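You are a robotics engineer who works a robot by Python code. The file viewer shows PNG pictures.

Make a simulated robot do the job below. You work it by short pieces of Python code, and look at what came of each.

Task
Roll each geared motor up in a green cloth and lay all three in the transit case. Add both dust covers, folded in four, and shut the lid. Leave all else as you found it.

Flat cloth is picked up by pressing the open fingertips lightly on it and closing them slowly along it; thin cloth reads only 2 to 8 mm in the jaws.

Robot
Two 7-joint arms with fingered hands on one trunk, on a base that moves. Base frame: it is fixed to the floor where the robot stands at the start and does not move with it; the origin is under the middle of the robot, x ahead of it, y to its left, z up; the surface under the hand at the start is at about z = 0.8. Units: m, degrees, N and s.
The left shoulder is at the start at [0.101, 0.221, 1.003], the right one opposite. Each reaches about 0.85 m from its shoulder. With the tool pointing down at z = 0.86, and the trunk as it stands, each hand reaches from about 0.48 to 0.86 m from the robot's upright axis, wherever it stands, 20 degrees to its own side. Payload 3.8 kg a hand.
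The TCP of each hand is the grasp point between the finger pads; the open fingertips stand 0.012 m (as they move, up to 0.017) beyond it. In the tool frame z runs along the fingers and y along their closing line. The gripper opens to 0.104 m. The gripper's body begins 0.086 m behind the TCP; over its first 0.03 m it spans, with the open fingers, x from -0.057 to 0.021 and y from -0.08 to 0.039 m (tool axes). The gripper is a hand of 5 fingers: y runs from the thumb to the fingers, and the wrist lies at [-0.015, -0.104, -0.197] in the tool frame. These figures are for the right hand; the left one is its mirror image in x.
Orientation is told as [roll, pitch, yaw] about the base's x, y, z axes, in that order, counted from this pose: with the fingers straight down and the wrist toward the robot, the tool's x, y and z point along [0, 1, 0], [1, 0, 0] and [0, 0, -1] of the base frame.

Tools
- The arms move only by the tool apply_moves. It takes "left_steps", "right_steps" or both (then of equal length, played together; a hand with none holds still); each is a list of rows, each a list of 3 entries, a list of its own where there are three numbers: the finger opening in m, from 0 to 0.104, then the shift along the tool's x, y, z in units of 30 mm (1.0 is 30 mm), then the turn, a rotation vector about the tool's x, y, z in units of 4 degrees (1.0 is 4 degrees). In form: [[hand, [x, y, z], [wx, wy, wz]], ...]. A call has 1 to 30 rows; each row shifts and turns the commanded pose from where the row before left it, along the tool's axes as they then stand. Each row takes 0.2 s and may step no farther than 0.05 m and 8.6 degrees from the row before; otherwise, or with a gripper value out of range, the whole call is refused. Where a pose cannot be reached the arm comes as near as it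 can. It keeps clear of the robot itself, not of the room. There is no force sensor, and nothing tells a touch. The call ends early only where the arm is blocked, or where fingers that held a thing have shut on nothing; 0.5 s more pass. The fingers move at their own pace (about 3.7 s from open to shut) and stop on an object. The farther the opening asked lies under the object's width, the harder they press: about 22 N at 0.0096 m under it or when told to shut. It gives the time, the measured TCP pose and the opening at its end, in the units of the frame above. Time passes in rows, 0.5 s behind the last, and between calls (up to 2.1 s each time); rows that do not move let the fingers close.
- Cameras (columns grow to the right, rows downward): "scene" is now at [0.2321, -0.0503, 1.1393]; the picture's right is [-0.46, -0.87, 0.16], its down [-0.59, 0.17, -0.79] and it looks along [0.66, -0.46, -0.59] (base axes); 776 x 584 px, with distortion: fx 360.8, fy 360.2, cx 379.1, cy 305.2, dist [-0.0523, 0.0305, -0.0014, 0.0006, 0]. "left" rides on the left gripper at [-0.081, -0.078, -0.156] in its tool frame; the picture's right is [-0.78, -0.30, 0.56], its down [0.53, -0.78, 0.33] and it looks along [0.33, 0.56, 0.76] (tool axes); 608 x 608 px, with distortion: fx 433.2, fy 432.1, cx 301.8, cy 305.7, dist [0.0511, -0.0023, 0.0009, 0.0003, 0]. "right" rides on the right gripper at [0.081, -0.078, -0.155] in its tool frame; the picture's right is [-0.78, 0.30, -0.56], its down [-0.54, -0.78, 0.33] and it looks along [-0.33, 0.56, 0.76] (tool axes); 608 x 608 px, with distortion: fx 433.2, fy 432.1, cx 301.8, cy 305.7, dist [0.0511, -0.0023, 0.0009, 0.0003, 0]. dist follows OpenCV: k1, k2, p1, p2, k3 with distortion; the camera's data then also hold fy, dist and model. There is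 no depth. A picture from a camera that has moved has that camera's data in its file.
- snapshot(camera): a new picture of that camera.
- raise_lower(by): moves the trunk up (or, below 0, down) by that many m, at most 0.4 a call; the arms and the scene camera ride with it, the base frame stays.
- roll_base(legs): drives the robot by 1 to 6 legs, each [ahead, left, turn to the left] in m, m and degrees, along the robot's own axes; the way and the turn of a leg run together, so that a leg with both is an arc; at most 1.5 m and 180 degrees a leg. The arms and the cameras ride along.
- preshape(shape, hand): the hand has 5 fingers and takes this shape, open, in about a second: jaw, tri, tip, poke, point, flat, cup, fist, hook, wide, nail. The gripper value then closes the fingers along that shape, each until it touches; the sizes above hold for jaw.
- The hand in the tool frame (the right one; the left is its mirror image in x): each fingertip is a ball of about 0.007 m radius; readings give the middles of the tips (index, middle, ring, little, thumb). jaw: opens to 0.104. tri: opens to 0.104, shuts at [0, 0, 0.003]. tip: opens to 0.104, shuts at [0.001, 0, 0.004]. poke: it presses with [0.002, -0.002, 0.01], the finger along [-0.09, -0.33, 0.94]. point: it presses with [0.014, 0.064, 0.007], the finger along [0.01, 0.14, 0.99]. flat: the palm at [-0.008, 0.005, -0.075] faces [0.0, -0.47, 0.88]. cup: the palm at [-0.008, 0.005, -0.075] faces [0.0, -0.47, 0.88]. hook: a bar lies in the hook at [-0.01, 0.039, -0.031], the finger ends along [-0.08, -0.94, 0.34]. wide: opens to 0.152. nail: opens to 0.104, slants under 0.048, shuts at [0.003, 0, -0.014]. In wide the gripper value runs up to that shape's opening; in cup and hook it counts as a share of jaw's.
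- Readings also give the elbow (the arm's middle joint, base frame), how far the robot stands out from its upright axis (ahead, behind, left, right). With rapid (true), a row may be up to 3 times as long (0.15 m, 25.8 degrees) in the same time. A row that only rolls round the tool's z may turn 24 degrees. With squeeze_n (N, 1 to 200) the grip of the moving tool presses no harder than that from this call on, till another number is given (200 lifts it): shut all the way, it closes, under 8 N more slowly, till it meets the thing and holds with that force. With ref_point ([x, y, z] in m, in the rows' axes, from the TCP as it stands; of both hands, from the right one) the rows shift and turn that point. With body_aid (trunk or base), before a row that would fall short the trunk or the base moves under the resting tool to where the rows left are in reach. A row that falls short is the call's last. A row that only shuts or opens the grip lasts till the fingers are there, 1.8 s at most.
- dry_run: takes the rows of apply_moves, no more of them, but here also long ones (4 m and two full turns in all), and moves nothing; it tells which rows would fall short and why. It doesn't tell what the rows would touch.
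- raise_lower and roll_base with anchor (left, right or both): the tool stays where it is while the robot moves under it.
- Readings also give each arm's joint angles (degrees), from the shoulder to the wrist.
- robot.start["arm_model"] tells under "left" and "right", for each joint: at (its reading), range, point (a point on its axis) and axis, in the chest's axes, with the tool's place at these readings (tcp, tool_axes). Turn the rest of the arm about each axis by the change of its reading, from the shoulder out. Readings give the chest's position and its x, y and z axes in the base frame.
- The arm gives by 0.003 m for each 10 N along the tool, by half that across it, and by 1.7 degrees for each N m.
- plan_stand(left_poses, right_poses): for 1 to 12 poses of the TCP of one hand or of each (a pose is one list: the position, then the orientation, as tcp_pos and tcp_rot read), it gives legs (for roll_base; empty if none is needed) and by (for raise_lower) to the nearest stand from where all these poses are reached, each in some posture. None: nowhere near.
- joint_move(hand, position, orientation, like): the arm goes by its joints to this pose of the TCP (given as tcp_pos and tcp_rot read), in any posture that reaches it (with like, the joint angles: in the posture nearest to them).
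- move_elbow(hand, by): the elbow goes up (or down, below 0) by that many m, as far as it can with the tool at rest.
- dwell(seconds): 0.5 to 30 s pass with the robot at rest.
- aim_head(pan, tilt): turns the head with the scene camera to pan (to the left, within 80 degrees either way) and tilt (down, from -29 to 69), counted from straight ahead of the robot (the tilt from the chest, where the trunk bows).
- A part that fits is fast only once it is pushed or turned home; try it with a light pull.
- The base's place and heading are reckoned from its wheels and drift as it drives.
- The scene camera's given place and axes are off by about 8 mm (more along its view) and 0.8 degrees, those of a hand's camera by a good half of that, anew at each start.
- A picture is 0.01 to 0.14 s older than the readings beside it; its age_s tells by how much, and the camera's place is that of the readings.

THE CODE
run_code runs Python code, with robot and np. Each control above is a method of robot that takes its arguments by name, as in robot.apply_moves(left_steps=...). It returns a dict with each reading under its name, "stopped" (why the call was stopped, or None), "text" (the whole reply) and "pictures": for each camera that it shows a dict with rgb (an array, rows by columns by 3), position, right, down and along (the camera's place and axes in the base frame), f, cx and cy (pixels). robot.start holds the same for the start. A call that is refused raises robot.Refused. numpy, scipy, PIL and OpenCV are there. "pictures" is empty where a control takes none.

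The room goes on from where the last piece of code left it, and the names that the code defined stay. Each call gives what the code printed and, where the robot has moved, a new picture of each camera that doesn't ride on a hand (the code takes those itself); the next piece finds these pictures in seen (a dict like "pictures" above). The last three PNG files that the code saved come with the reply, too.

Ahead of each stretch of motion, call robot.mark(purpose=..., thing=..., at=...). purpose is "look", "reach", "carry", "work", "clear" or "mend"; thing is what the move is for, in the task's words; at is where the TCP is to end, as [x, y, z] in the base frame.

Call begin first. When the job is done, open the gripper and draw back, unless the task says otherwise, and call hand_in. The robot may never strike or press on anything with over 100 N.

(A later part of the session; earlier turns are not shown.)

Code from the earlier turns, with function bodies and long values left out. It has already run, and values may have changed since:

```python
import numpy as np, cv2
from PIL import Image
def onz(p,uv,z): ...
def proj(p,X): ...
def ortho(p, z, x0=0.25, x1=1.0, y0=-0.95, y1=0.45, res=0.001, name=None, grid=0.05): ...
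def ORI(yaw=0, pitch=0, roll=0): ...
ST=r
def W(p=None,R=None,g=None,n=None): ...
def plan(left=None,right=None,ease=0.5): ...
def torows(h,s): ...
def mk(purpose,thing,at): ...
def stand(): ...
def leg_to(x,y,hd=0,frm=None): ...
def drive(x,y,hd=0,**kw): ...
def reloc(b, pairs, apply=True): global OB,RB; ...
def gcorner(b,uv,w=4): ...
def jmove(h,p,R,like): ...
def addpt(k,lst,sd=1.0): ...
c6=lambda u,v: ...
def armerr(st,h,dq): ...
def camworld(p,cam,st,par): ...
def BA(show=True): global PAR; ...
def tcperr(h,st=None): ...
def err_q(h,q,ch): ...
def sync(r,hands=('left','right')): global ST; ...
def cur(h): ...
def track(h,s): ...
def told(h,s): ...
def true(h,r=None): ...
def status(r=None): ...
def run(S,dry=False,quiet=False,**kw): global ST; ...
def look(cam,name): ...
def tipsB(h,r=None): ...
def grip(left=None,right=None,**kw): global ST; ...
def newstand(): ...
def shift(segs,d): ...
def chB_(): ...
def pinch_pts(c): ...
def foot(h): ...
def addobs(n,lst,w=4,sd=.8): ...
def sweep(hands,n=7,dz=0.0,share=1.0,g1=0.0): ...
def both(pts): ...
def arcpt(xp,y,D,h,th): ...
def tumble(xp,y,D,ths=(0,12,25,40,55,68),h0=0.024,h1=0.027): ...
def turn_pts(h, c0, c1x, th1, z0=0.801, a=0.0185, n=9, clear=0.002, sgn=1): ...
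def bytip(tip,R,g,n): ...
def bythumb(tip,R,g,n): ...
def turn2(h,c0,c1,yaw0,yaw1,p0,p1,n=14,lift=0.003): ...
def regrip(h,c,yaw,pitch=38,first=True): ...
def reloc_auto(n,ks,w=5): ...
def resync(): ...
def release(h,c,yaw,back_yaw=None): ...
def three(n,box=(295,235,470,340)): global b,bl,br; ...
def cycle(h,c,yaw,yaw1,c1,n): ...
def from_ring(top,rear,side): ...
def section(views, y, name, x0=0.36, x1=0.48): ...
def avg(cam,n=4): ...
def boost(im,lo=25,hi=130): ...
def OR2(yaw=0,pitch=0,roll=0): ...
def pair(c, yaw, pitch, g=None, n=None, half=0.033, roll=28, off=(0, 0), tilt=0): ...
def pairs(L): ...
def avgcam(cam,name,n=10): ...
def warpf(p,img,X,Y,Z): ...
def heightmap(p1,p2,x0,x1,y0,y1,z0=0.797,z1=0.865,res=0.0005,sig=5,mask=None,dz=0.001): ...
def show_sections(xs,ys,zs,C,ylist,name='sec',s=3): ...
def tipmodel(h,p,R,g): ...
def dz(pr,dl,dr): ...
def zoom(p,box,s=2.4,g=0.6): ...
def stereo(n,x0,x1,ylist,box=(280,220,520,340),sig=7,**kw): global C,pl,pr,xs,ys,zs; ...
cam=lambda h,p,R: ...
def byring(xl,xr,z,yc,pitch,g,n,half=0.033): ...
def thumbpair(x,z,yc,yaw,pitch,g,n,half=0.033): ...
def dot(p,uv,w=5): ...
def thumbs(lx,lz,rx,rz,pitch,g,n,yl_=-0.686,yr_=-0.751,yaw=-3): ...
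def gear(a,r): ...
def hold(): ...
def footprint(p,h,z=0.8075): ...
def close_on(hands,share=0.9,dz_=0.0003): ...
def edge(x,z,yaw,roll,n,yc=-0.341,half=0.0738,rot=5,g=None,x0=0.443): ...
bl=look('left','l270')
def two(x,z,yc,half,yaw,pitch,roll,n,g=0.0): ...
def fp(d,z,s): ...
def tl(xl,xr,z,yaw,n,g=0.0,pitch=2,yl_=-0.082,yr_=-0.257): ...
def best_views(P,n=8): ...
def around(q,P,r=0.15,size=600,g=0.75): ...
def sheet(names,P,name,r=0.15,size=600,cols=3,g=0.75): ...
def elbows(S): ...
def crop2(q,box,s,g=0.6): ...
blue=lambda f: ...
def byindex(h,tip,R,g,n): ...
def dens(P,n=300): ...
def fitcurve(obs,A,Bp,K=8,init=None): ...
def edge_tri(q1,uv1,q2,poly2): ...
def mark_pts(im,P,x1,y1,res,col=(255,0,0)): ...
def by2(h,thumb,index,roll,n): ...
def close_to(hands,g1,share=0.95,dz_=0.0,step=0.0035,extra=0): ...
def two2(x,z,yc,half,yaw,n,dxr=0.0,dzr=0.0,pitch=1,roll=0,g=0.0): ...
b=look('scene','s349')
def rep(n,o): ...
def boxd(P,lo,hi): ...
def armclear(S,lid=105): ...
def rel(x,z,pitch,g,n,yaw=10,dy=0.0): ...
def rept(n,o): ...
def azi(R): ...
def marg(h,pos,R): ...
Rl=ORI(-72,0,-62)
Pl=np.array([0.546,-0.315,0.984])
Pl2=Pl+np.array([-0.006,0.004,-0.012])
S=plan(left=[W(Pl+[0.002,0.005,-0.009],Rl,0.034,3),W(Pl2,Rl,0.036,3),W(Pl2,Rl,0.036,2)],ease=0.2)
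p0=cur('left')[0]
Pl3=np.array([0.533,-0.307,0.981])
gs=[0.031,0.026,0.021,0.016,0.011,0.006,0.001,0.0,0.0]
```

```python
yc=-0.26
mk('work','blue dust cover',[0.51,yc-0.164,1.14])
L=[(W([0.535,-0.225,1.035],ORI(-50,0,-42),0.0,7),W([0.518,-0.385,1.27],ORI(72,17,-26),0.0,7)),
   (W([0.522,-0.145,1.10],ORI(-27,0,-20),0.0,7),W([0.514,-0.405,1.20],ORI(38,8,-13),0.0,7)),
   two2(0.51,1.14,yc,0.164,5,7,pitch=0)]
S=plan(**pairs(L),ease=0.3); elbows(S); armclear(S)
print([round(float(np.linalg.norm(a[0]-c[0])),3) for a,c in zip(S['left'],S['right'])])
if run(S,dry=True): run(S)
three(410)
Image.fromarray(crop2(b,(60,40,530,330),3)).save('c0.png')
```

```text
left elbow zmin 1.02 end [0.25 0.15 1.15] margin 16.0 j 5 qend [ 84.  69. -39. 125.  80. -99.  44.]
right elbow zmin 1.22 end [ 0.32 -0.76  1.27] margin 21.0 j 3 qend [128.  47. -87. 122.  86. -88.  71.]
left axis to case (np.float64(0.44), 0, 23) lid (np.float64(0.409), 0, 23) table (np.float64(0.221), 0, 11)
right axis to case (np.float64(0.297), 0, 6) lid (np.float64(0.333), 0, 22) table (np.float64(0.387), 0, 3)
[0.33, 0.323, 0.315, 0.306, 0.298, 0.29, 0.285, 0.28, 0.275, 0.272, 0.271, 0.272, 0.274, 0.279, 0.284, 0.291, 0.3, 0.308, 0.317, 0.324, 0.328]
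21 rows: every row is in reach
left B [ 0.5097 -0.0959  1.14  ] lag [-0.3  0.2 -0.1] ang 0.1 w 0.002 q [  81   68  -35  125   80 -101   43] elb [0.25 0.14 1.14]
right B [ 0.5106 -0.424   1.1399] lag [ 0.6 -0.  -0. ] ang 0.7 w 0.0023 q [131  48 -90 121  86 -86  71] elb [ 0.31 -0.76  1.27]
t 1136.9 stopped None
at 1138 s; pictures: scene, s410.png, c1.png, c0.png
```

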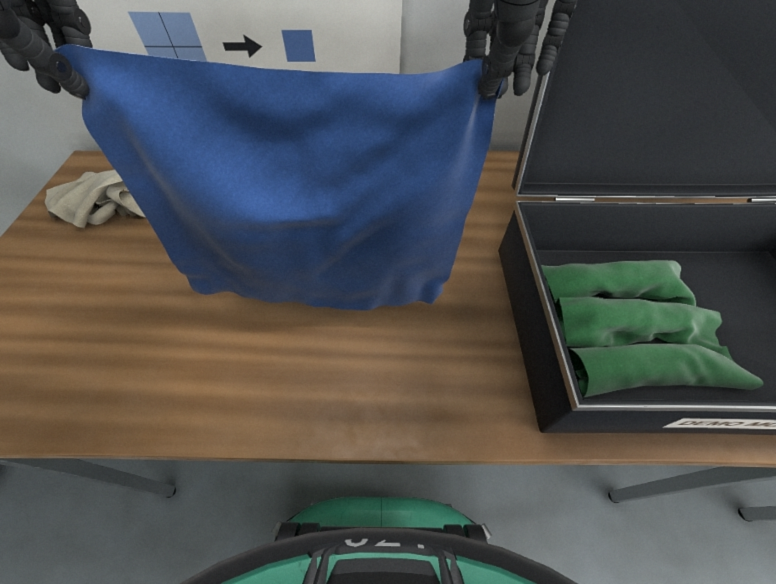

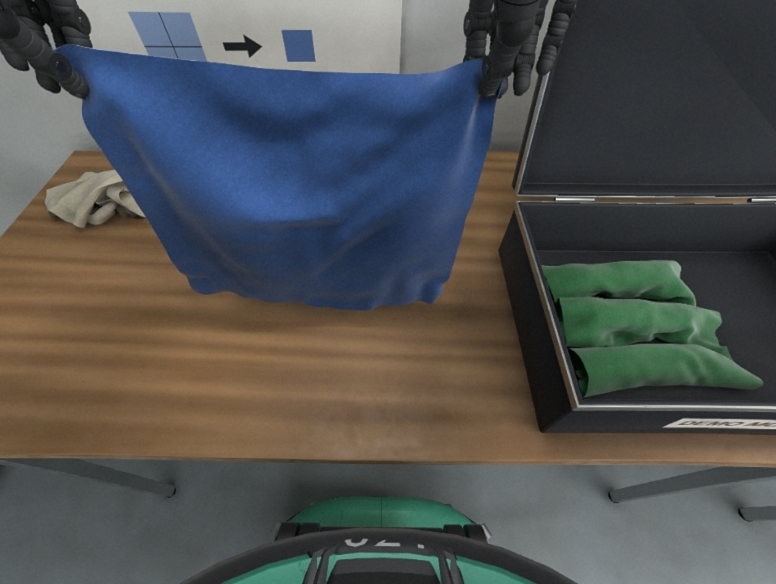

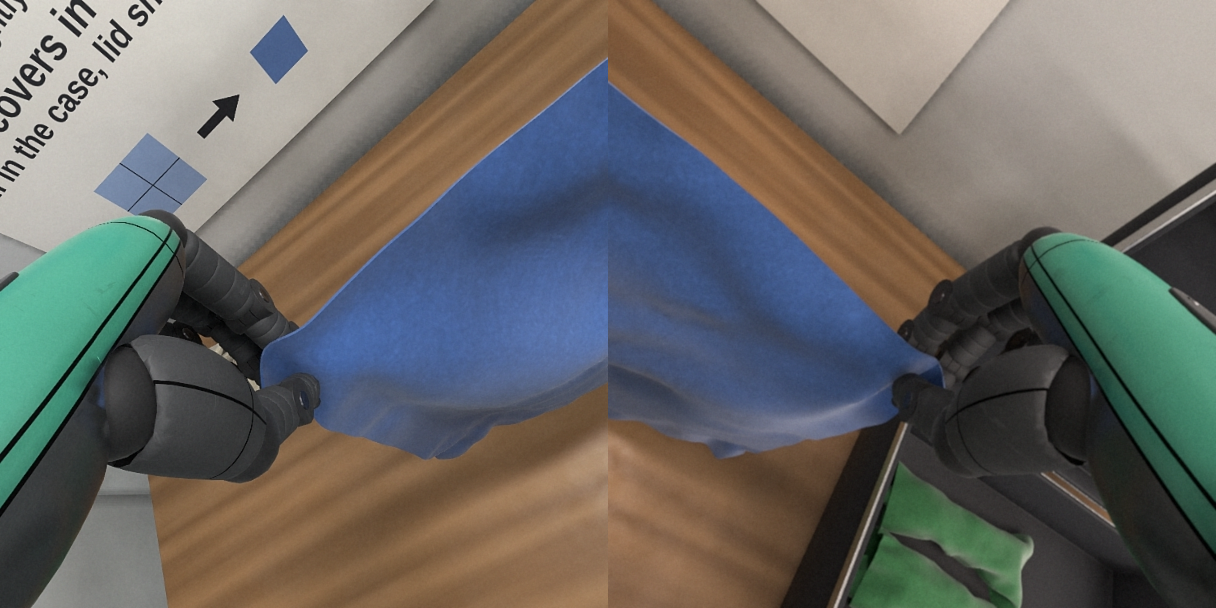

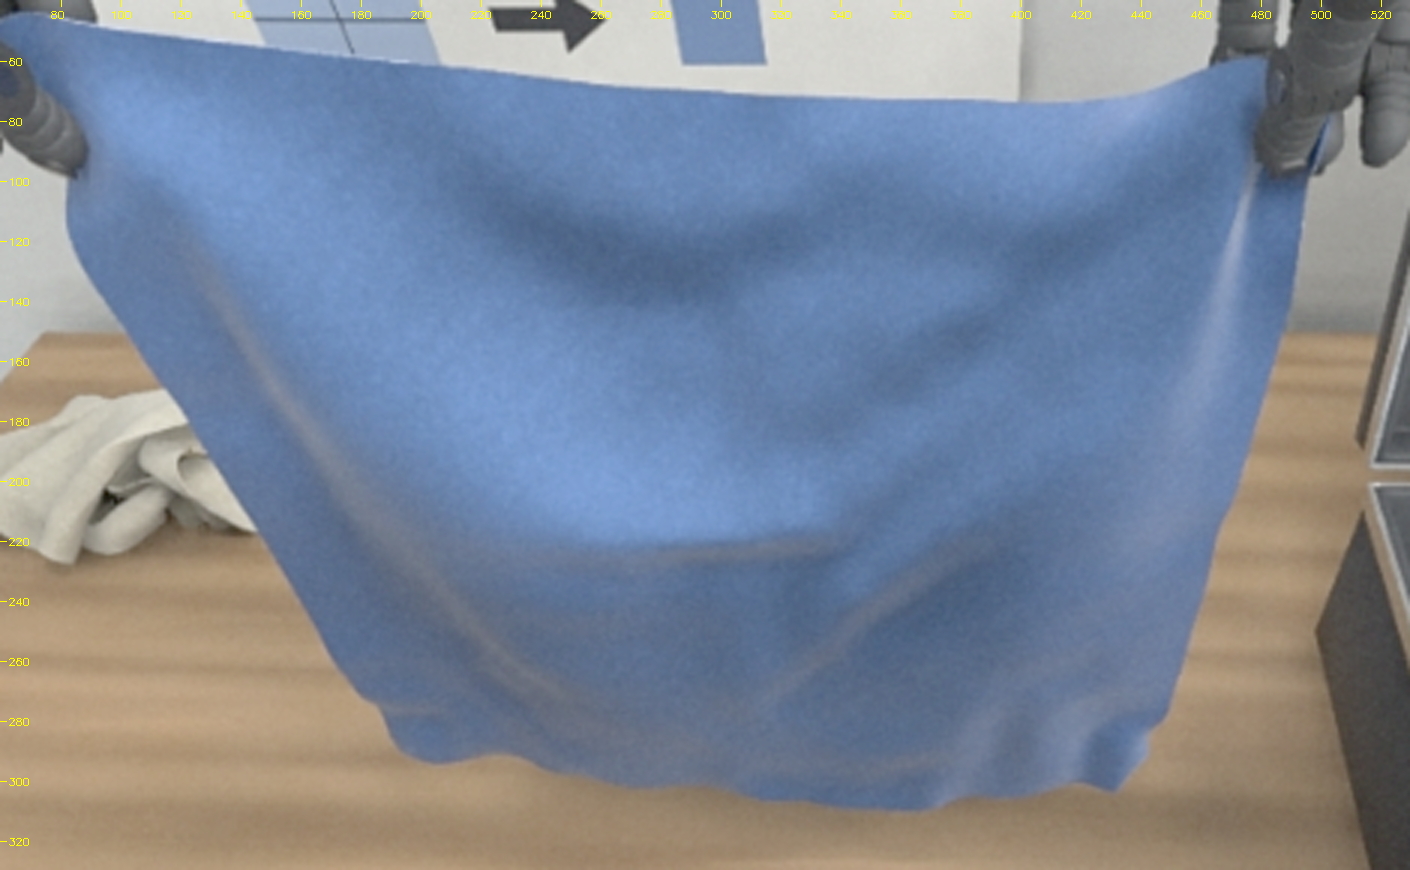

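```python
mk('work','blue dust cover',[0.735,yc-0.167,0.95])
L=[two2(0.528,1.12,yc,0.166,5,3,pitch=0,dzr=0.004),two2(0.58,1.072,yc,0.167,5,3,pitch=-3,dzr=0.006),two2(0.652,1.022,yc,0.167,5,4,pitch=-5,dzr=0.006),two2(0.702,0.977,yc,0.167,5,4,pitch=-3,dzr=0.006),two2(0.729,0.941,yc,0.167,5,4,pitch=2,dzr=0.006)]
S=plan(**pairs(L),ease=0.3); elbows(S); armclear(S)
if run(S,dry=True): run(S)
three(411)
Image.fromarray(crop2(b,(170,130,490,330),4)).save('c0.png')
Image.fromarray(ortho(b,0.802,0.42,0.82,-0.55,0.0,0.0005)).save('c2.png')
```

```text
left elbow zmin 1.08 end [0.33 0.08 1.08] margin 16.0 j 5 qend [ 72.  47. -57.  85.  54. -67.  28.]
right elbow zmin 1.18 end [ 0.39 -0.69  1.18] margin 22.0 j 3 qend [ 104.   31. -101.   82.   64.  -58.   57.]
left axis to case (np.float64(0.531), 17, 23) lid (np.float64(0.489), 16, 23) table (np.float64(0.276), 17, 11)
right axis to case (np.float64(0.248), 17, 20) lid (np.float64(0.139), 17, 23) table (np.float64(0.34), 17, 23)
18 rows: every row is in reach
left B [ 0.7288 -0.0932  0.9411] lag [-0.3  0.  -0.1] ang 0.2 w 0.002 q [ 70  46 -52  85  52 -69  26] elb [0.33 0.07 1.07]
right B [ 0.7305 -0.4282  0.9488] lag [ 1.5 -1.3  1.9] ang 0.3 w 0.0023 q [ 105   31 -103   82   66  -56   57] elb [ 0.39 -0.69  1.18]
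t 1142.5 stopped None
at 1143 s; pictures: scene, c1.png, c0.png, c2.png
```

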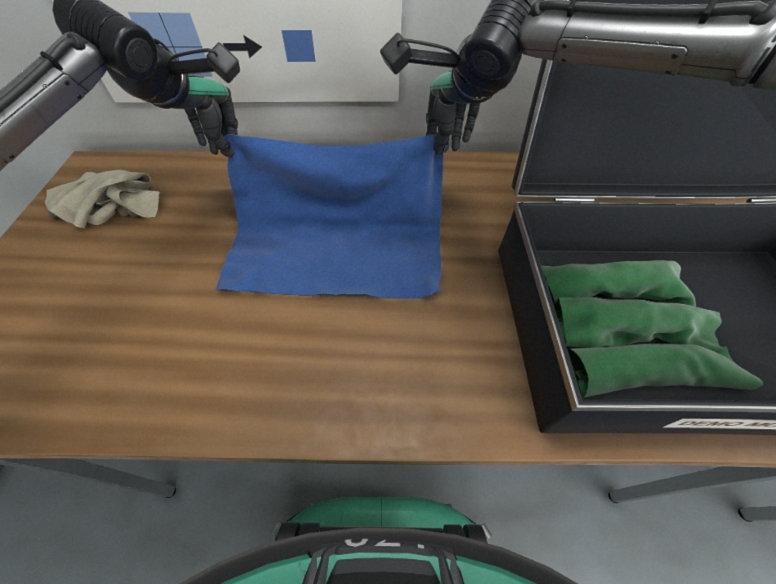

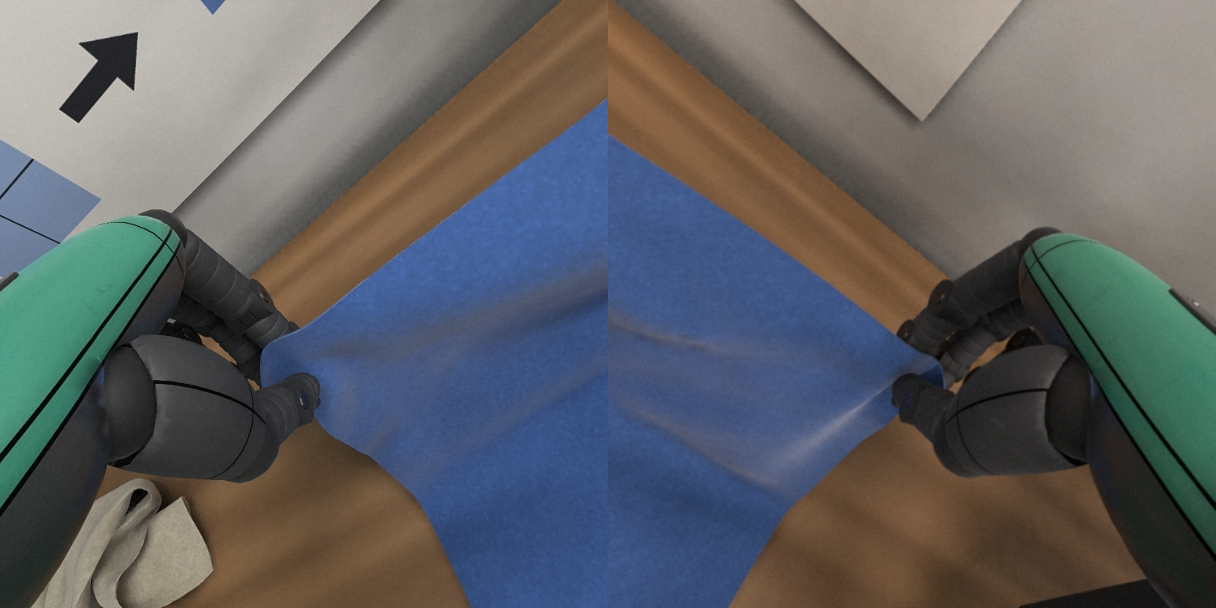

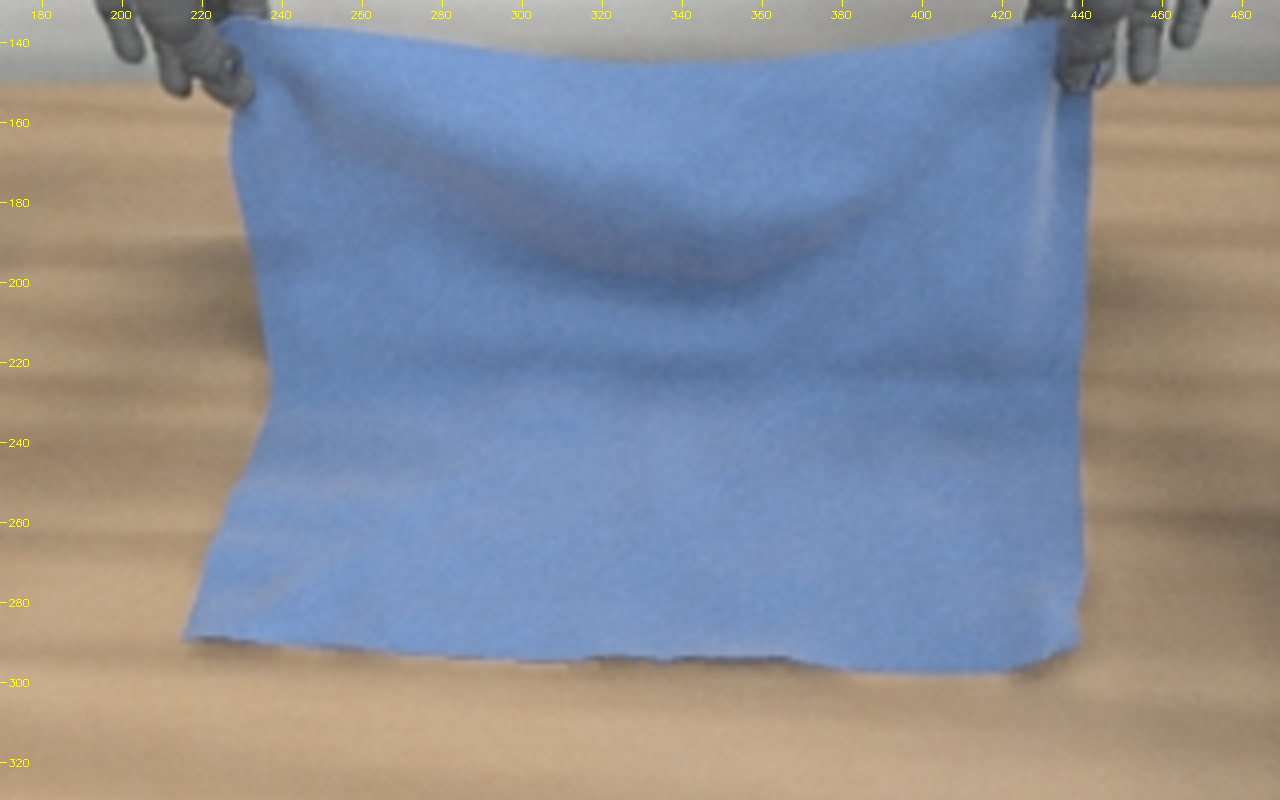

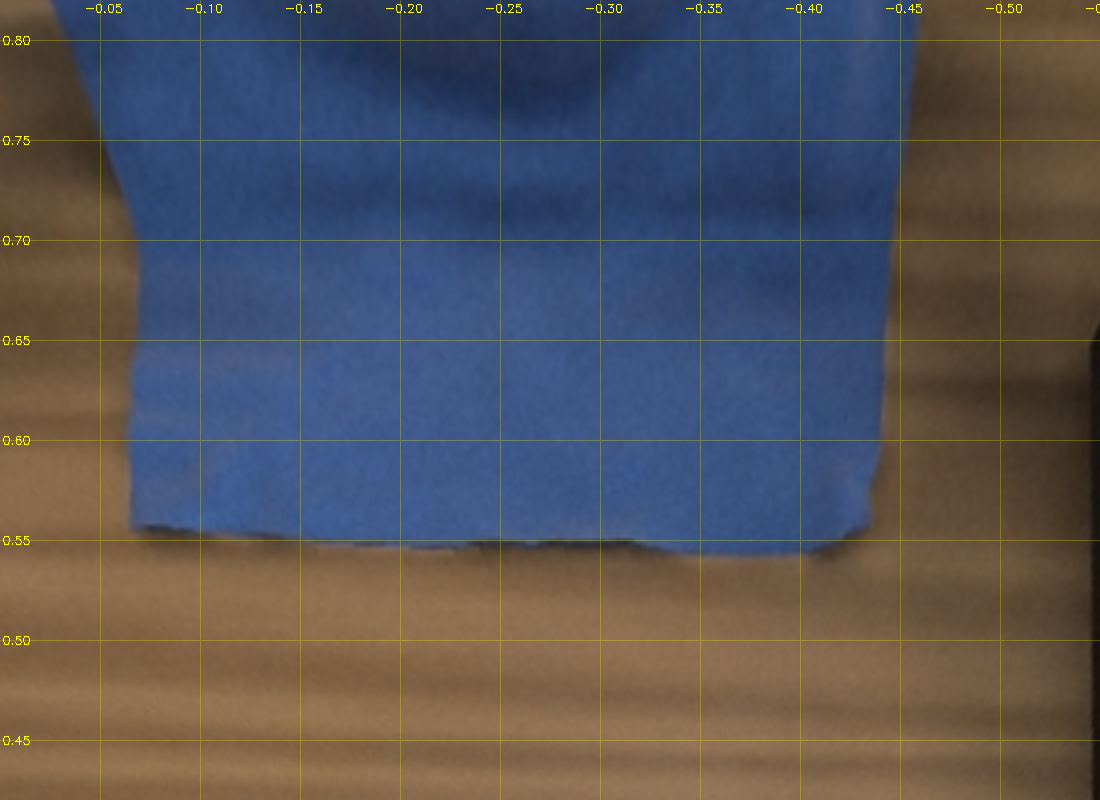

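```python
yc=-0.255
mk('work','blue dust cover',[0.58,yc-0.167,0.819])
L=[two2(0.698,0.932,-0.258,0.167,6,3,pitch=7,dxr=-0.003,dzr=0.006),two2(0.645,0.908,yc,0.167,8,4,pitch=13,dxr=-0.008,dzr=0.005),two2(0.608,0.872,yc,0.167,9,3,pitch=18,dxr=-0.011,dzr=0.002),two2(0.594,0.842,yc,0.167,10,3,pitch=21,dxr=-0.012),two2(0.592,0.819,yc,0.167,10,3,pitch=22,dxr=-0.012)]
S=plan(**pairs(L),ease=0.3); elbows(S); armclear(S)
if run(S,dry=True): run(S)
three(412)
Image.fromarray(crop2(b,(170,170,490,330),4)).save('c0.png')
Image.fromarray(ortho(b,0.805,0.47,0.77,-0.55,0.0,0.0005)).save('c2.png')
```

```text
left elbow zmin 1.06 end [0.18 0.15 1.06] margin 22.0 j 3 qend [ 29.  73. -50. 119.   5. -34.  70.]
right elbow zmin 1.09 end [ 0.33 -0.76  1.09] margin 21.0 j 3 qend [  82.   48. -109.  121.   -1.  -63.   98.]
left axis to case (np.float64(0.507), 14, 23) lid (np.float64(0.493), 0, 23) table (np.float64(0.163), 15, 23)
right axis to case (np.float64(0.085), 15, 21) lid (np.float64(0.147), 0, 23) table (np.float64(0.163), 15, 23)
16 rows: every row is in reach
left B [ 0.5916 -0.0883  0.8186] lag [-0.5 -0.4 -0.3] ang 0.2 w 0.002 q [ 30  74 -50 119   7 -34  69] elb [0.18 0.15 1.06]
right B [ 0.5824 -0.4219  0.8191] lag [2.6 0.  0.4] ang 0.5 w 0.0023 q [  88   47 -115  120    0  -62  102] elb [ 0.34 -0.76  1.1 ]
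t 1146.4 stopped None
at 1146 s; pictures: scene, c1.png, c0.png, c2.png
```

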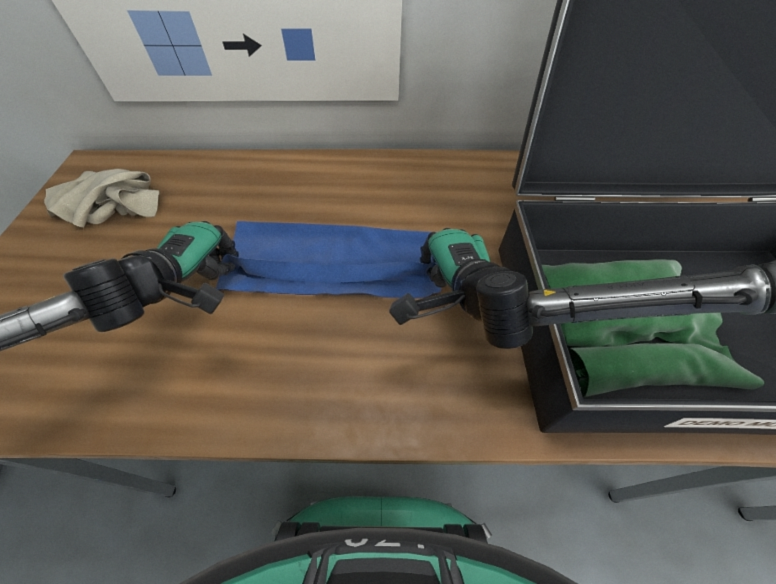

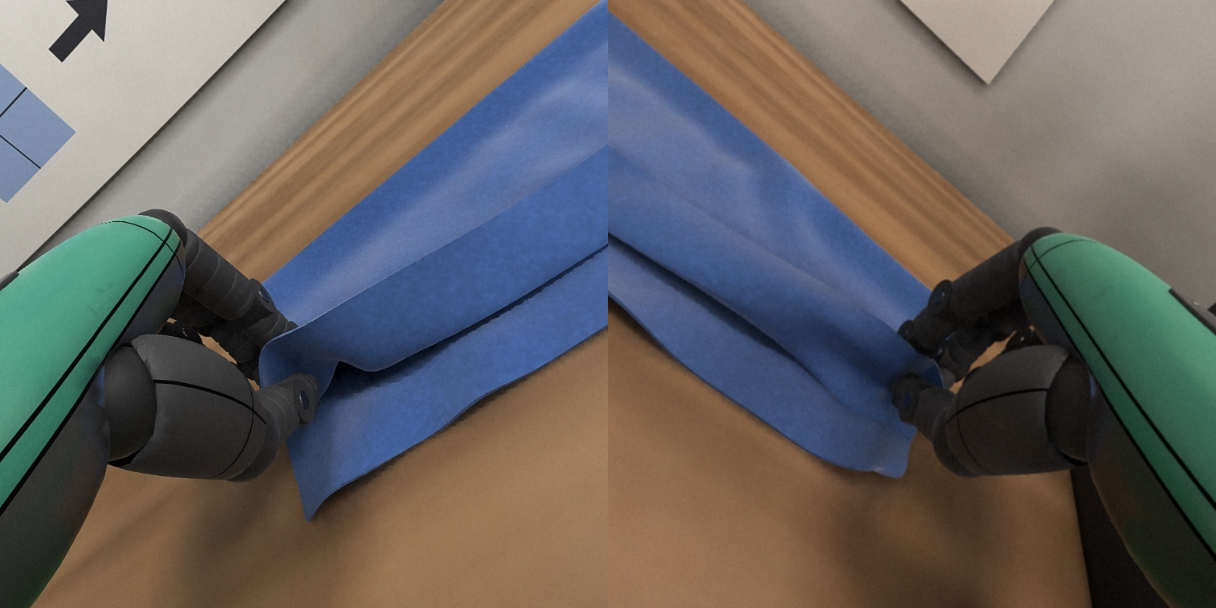

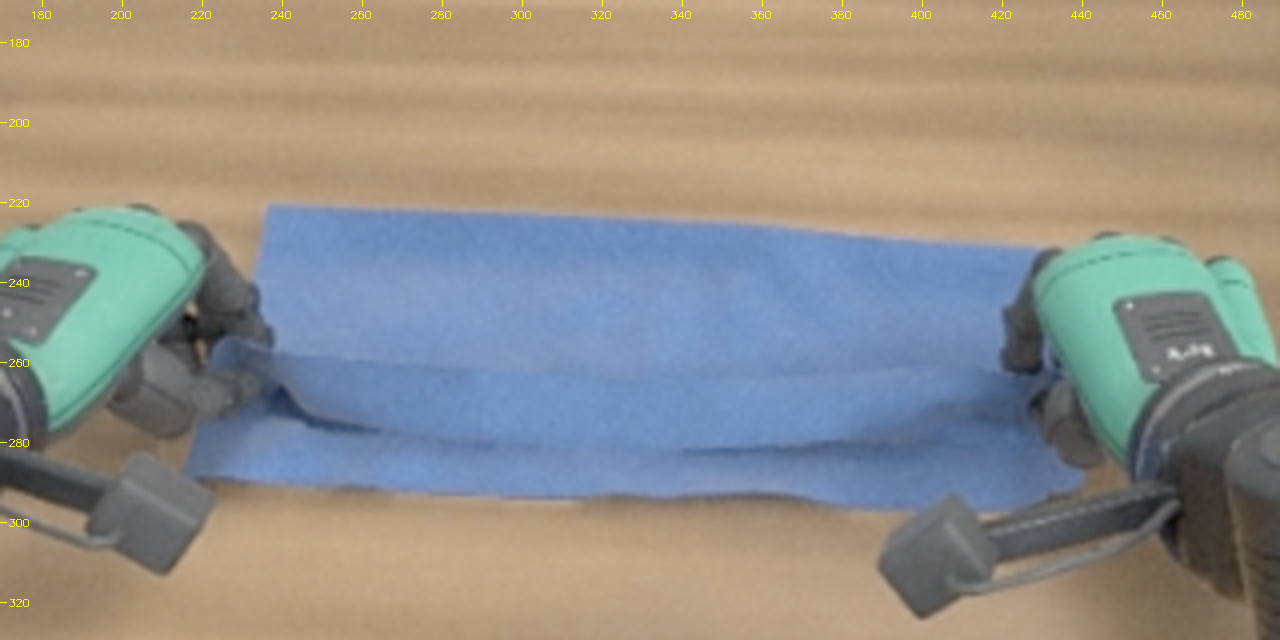

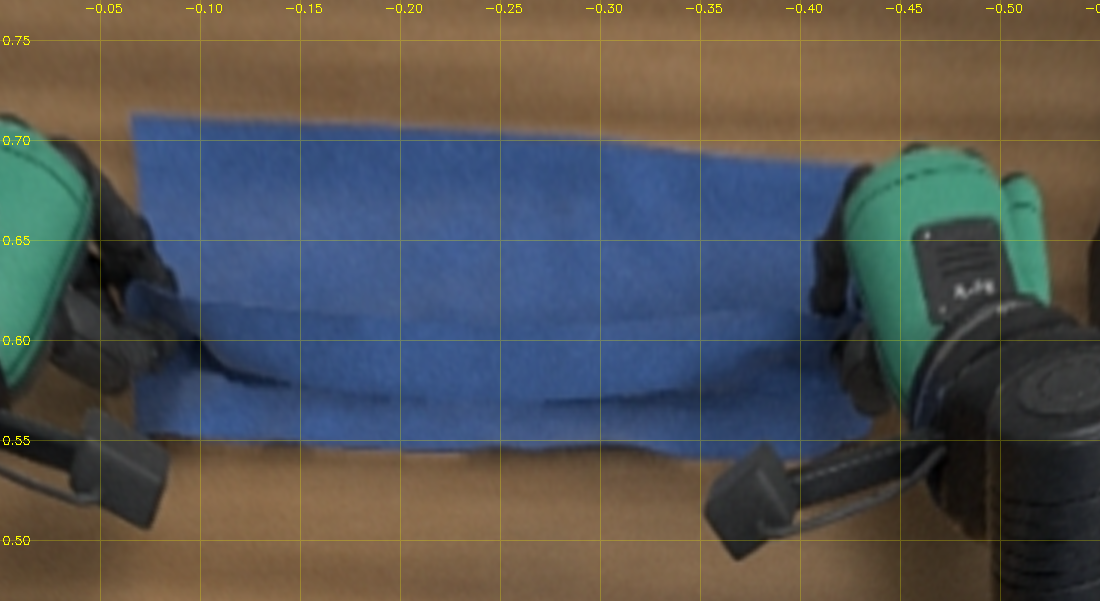

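```python
yl,yr=-0.088,-0.422
def rel(x,z,pitch,g,n,yaw=10,dxr=-0.016):
    return byindex('left',[x,yl-0.007,z],ORI(-yaw,pitch,0),g,n),byindex('right',[x+dxr,yr+0.007,z],ORI(yaw,pitch,0),g,n)
print(tipsB('left')[[0,4]].round(4),tipsB('right')[[0,4]].round(4))
L=[two2(0.589,0.8195,yc,0.168,10,2,pitch=25,dxr=-0.017),
   rel(0.596,0.8215,16,0.012,3),rel(0.588,0.8185,7,0.024,3),rel(0.566,0.8165,4,0.028,3),rel(0.547,0.819,4,0.03,3),rel(0.547,0.86,4,0.034,3,yaw=14)]
S=plan(**pairs(L),ease=0.3); elbows(S); armclear(S)
mk('clear','blue dust cover',S['right'][-1][0])
if run(S,dry=True): run(S)
three(413)
Image.fromarray(crop2(b,(170,170,490,330),4)).save('c0.png')
Image.fromarray(ortho(b,0.805,0.47,0.77,-0.55,0.0,0.0005)).save('c2.png')
```

```text
[[ 0.5999 -0.0934  0.8175]
 [ 0.5908 -0.0865  0.8182]] [[ 0.5917 -0.4122  0.8193]
 [ 0.5827 -0.4207  0.8199]]
left elbow zmin 1.06 end [0.17 0.17 1.12] margin 14.0 j 3 qend [ 42.  84. -52. 130.  46. -46.  45.]
right elbow zmin 1.09 end [ 0.32 -0.78  1.13] margin 11.0 j 3 qend [  92.   54. -104.  133.   33.  -66.   80.]
left axis to case (np.float64(0.507), 0, 23) lid (np.float64(0.55), 7, 23) table (np.float64(0.154), 1, 23)
right axis to case (np.float64(0.079), 1, 21) lid (np.float64(0.262), 7, 23) table (np.float64(0.154), 1, 23)
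17 rows: every row is in reach
left B [ 0.5237 -0.0838  0.8629] lag [-1.3 -0.5  0.6] ang 0.4 w 0.0323 q [ 41  85 -51 130  47 -46  45] elb [0.17 0.17 1.12]
right B [ 0.5104 -0.4255  0.8626] lag [1.7 1.2 0.7] ang 0.6 w 0.0343 q [ 101   52 -115  132   33  -62   86] elb [ 0.33 -0.78  1.15]
t 1150.3 stopped None
at 1150 s; pictures: scene, c1.png, c0.png, c2.png
```

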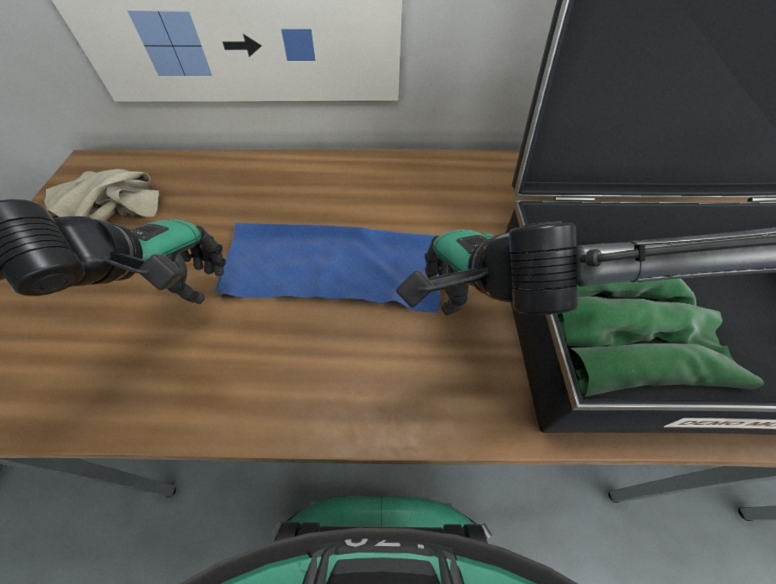

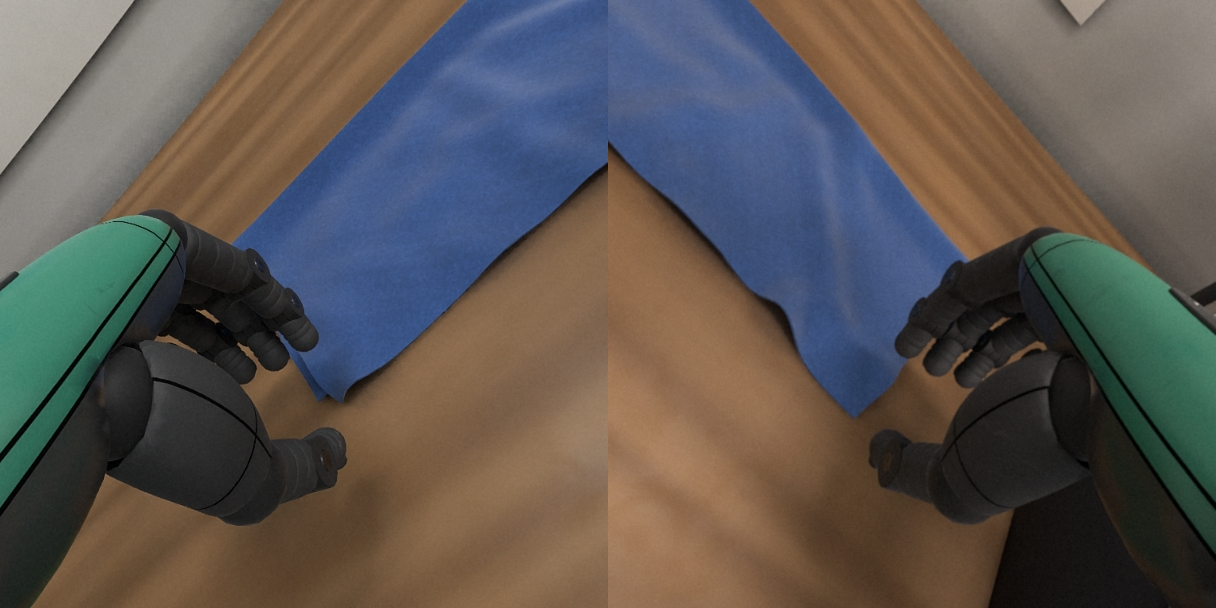

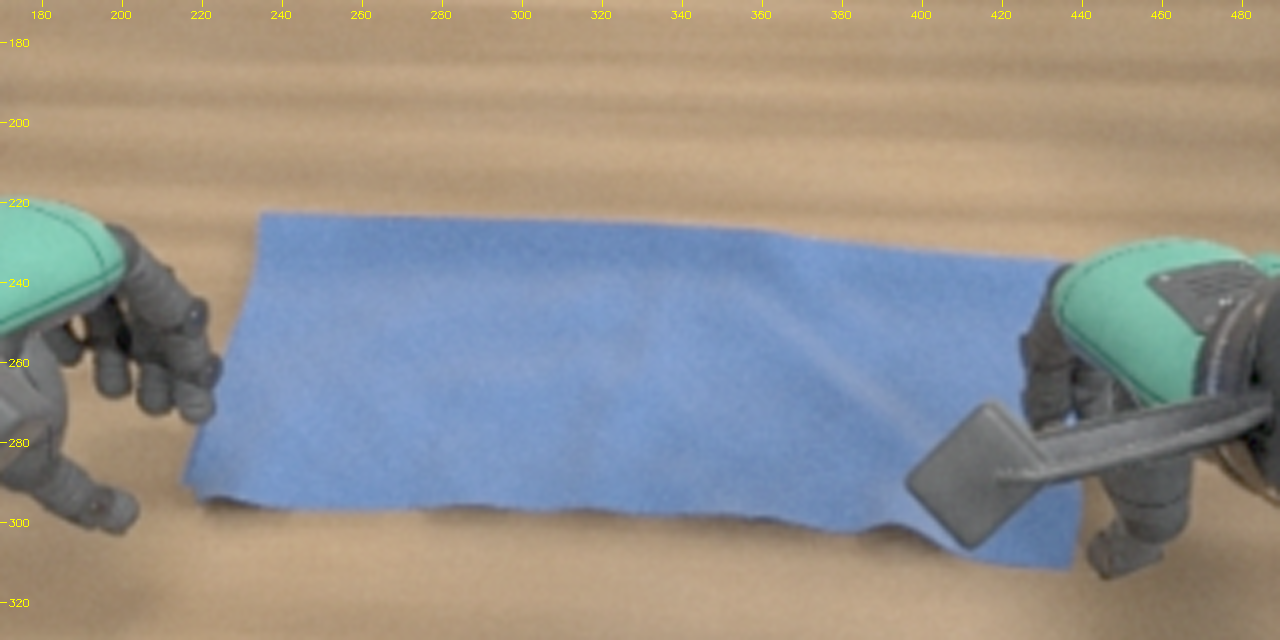

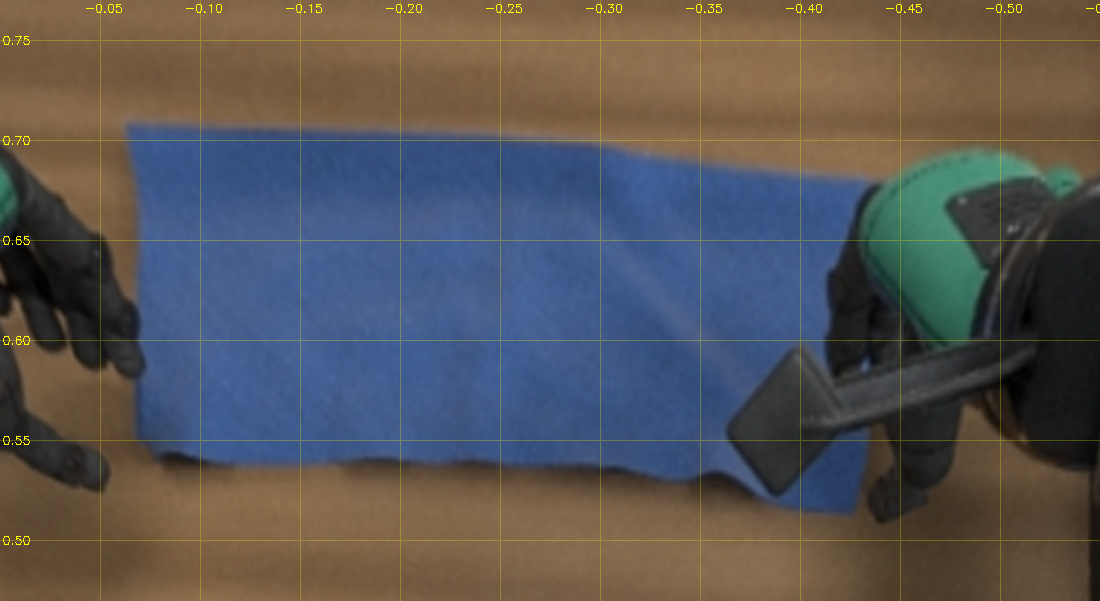

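```python
Pm=np.array([0.613,-0.2495,0.8113]); Rm=ORI(86,0.1,0)
mk('reach','blue dust cover',Pm)
L=[(W([0.54,-0.02,0.92],ORI(-12,5,-8),0.04,8),W([0.567,-0.34,0.885],ORI(52,2,0),0.062,8)),
   (W([0.555,0.0,0.935],ORI(-15,8,-12),0.04,8),W(Pm+[0,0,0.018],Rm,0.084,8)),
   (W(None,None,None,3),W(Pm+[0,0,0.003],Rm,0.084,3)),(W(None,None,None,2),W(Pm,Rm,0.084,2))]
S=plan(**pairs(L),ease=0.3); elbows(S); armclear(S)
if run(S,dry=True): run(S)
three(414)
Image.fromarray(ortho(b,0.805,0.47,0.77,-0.55,0.0,0.0005)).save('c2.png')
print(tipsB('right').round(4)); print(np.array(ST['right_fingertips']).round(4))
```

```text
left elbow zmin 1.13 end [0.13 0.17 1.18] margin 14.0 j 3 qend [ 46.  97. -49. 116.  98. -32.   6.]
right elbow zmin 1.08 end [ 0.41 -0.6   1.08] margin 13.0 j 3 qend [ 84.  12. -95.  65. 107. -48. -44.]
left axis to case (np.float64(0.535), 0, 0) lid (np.float64(0.583), 0, 23) table (np.float64(0.255), 0, 23)
right axis to case (np.float64(0.156), 20, 16) lid (np.float64(0.179), 18, 20) table (np.float64(0.208), 20, 23)
21 rows: every row is in reach
left B [5.542e-01 5.000e-04 9.353e-01] lag [-0.9  0.5  0.3] ang 0.3 w 0.0386 q [ 45  97 -48 116  99 -33   6] elb [0.13 0.17 1.18]
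right B [ 0.6161 -0.2491  0.8134] lag [3.2 0.3 2.4] ang 0.5 w 0.0832 q [ 86  12 -98  63 112 -46 -47] elb [ 0.41 -0.6   1.09]
t 1154.6 stopped None
[[ 0.6129 -0.1998  0.8098]
 [ 0.6305 -0.2008  0.8095]
 [ 0.6483 -0.2024  0.813 ]
 [ 0.6617 -0.2036  0.829 ]
 [ 0.6127 -0.2989  0.8095]]
[[ 0.0069  0.0488  0.004 ]
 [-0.0107  0.0492  0.0043]
 [-0.0286  0.049   0.0008]
 [-0.0421  0.0489 -0.0152]
 [-0.0004 -0.05    0.0035]]
at 1155 s; pictures: scene, c0.png, c1.png, c2.png
```

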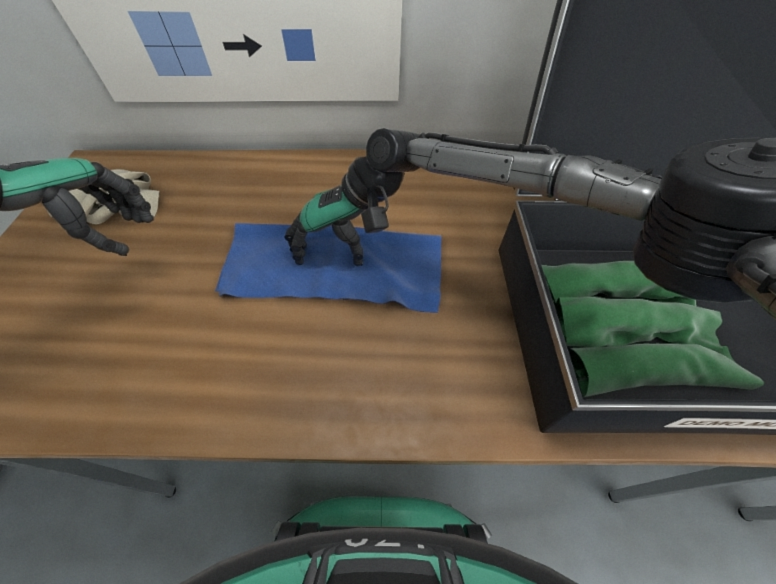

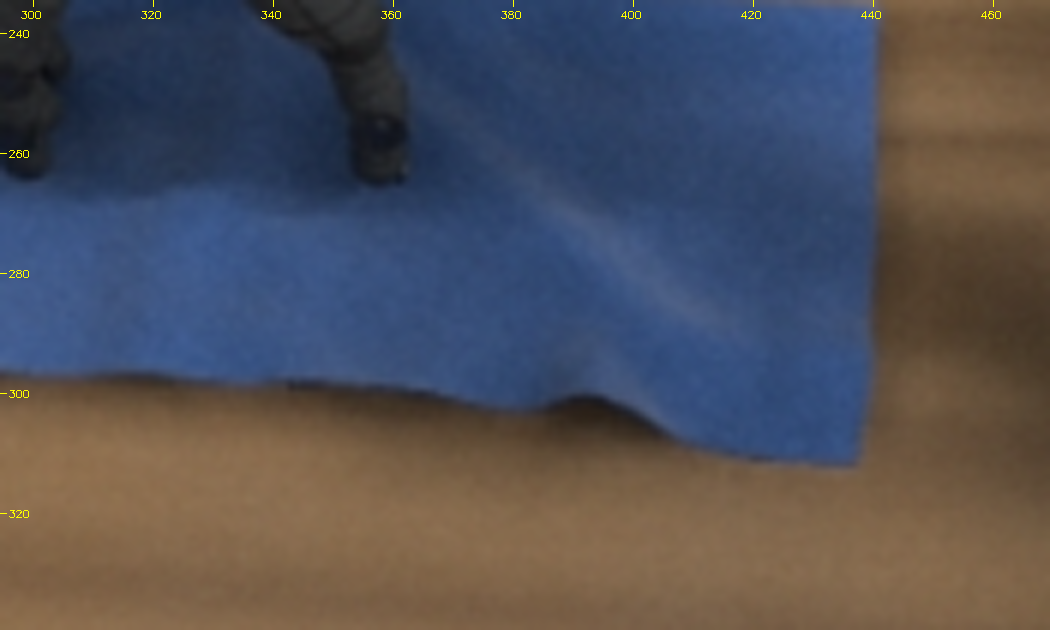

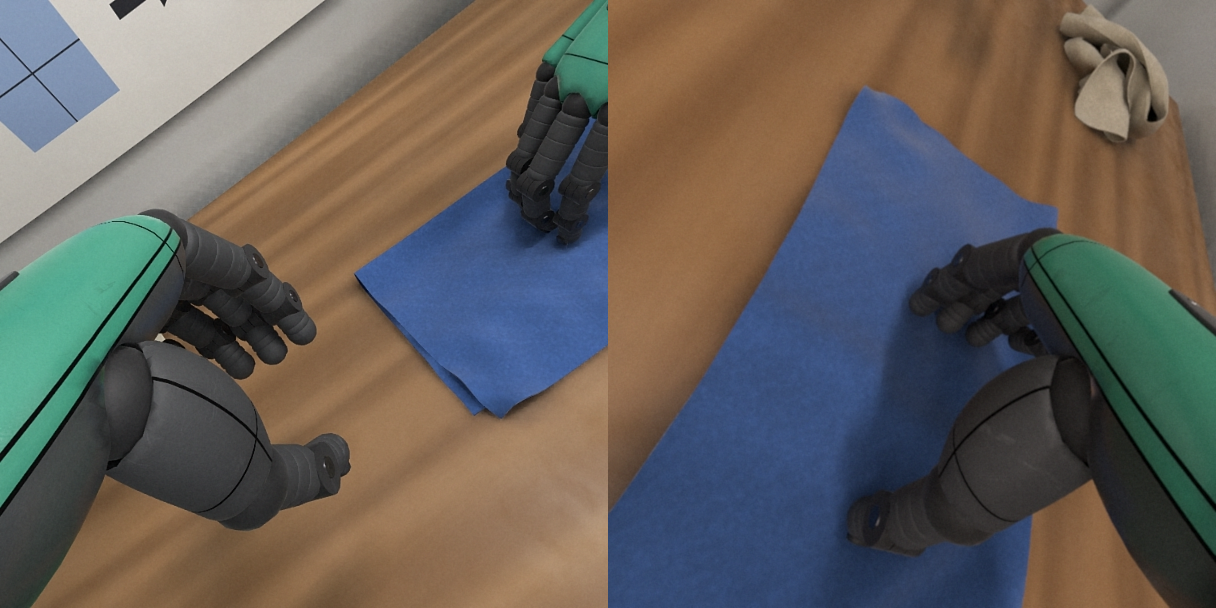

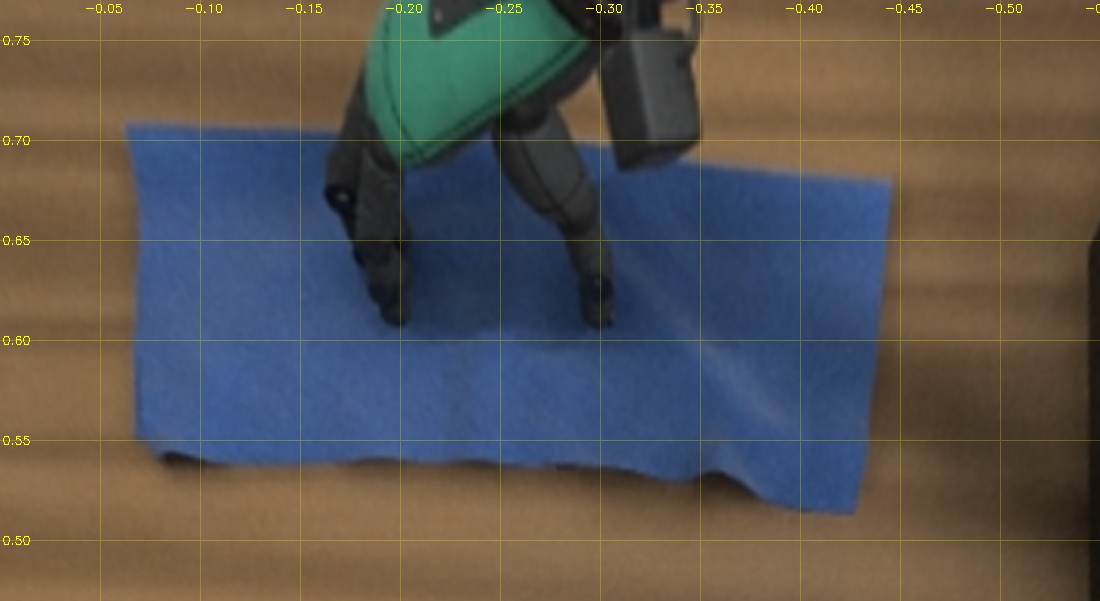

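```python
mk('work','blue dust cover',Pm)
close_to(['right'],0.042,share=0)
three(415)
Image.fromarray(np.hstack([crop2(b,(210,200,470,330),4),crop2(bl,(348,160,608,420),2)])).save('c0.png')
Image.fromarray(ortho(b,0.805,0.47,0.77,-0.55,0.0,0.0005)).save('c2.png')
```

```text
left B [5.540e-01 5.000e-04 9.351e-01] lag [-1.1  0.4  0.1] ang 0.3 w 0.0386 q [ 45  97 -48 116  99 -33   6] elb [0.13 0.17 1.18]
right B [ 0.6162 -0.2486  0.8138] lag [3.5 0.6 3.1] ang 0.5 w 0.0399 q [ 86  12 -98  63 112 -46 -47] elb [ 0.41 -0.6   1.09]
t 1159.3 stopped None
right [[0.0057, 0.0263, 0.0039], [-0.0116, 0.0286, 0.0037], [-0.0003, -0.026, 0.0032]]
at 1160 s; pictures: scene, c1.png, c0.png, c2.png
```

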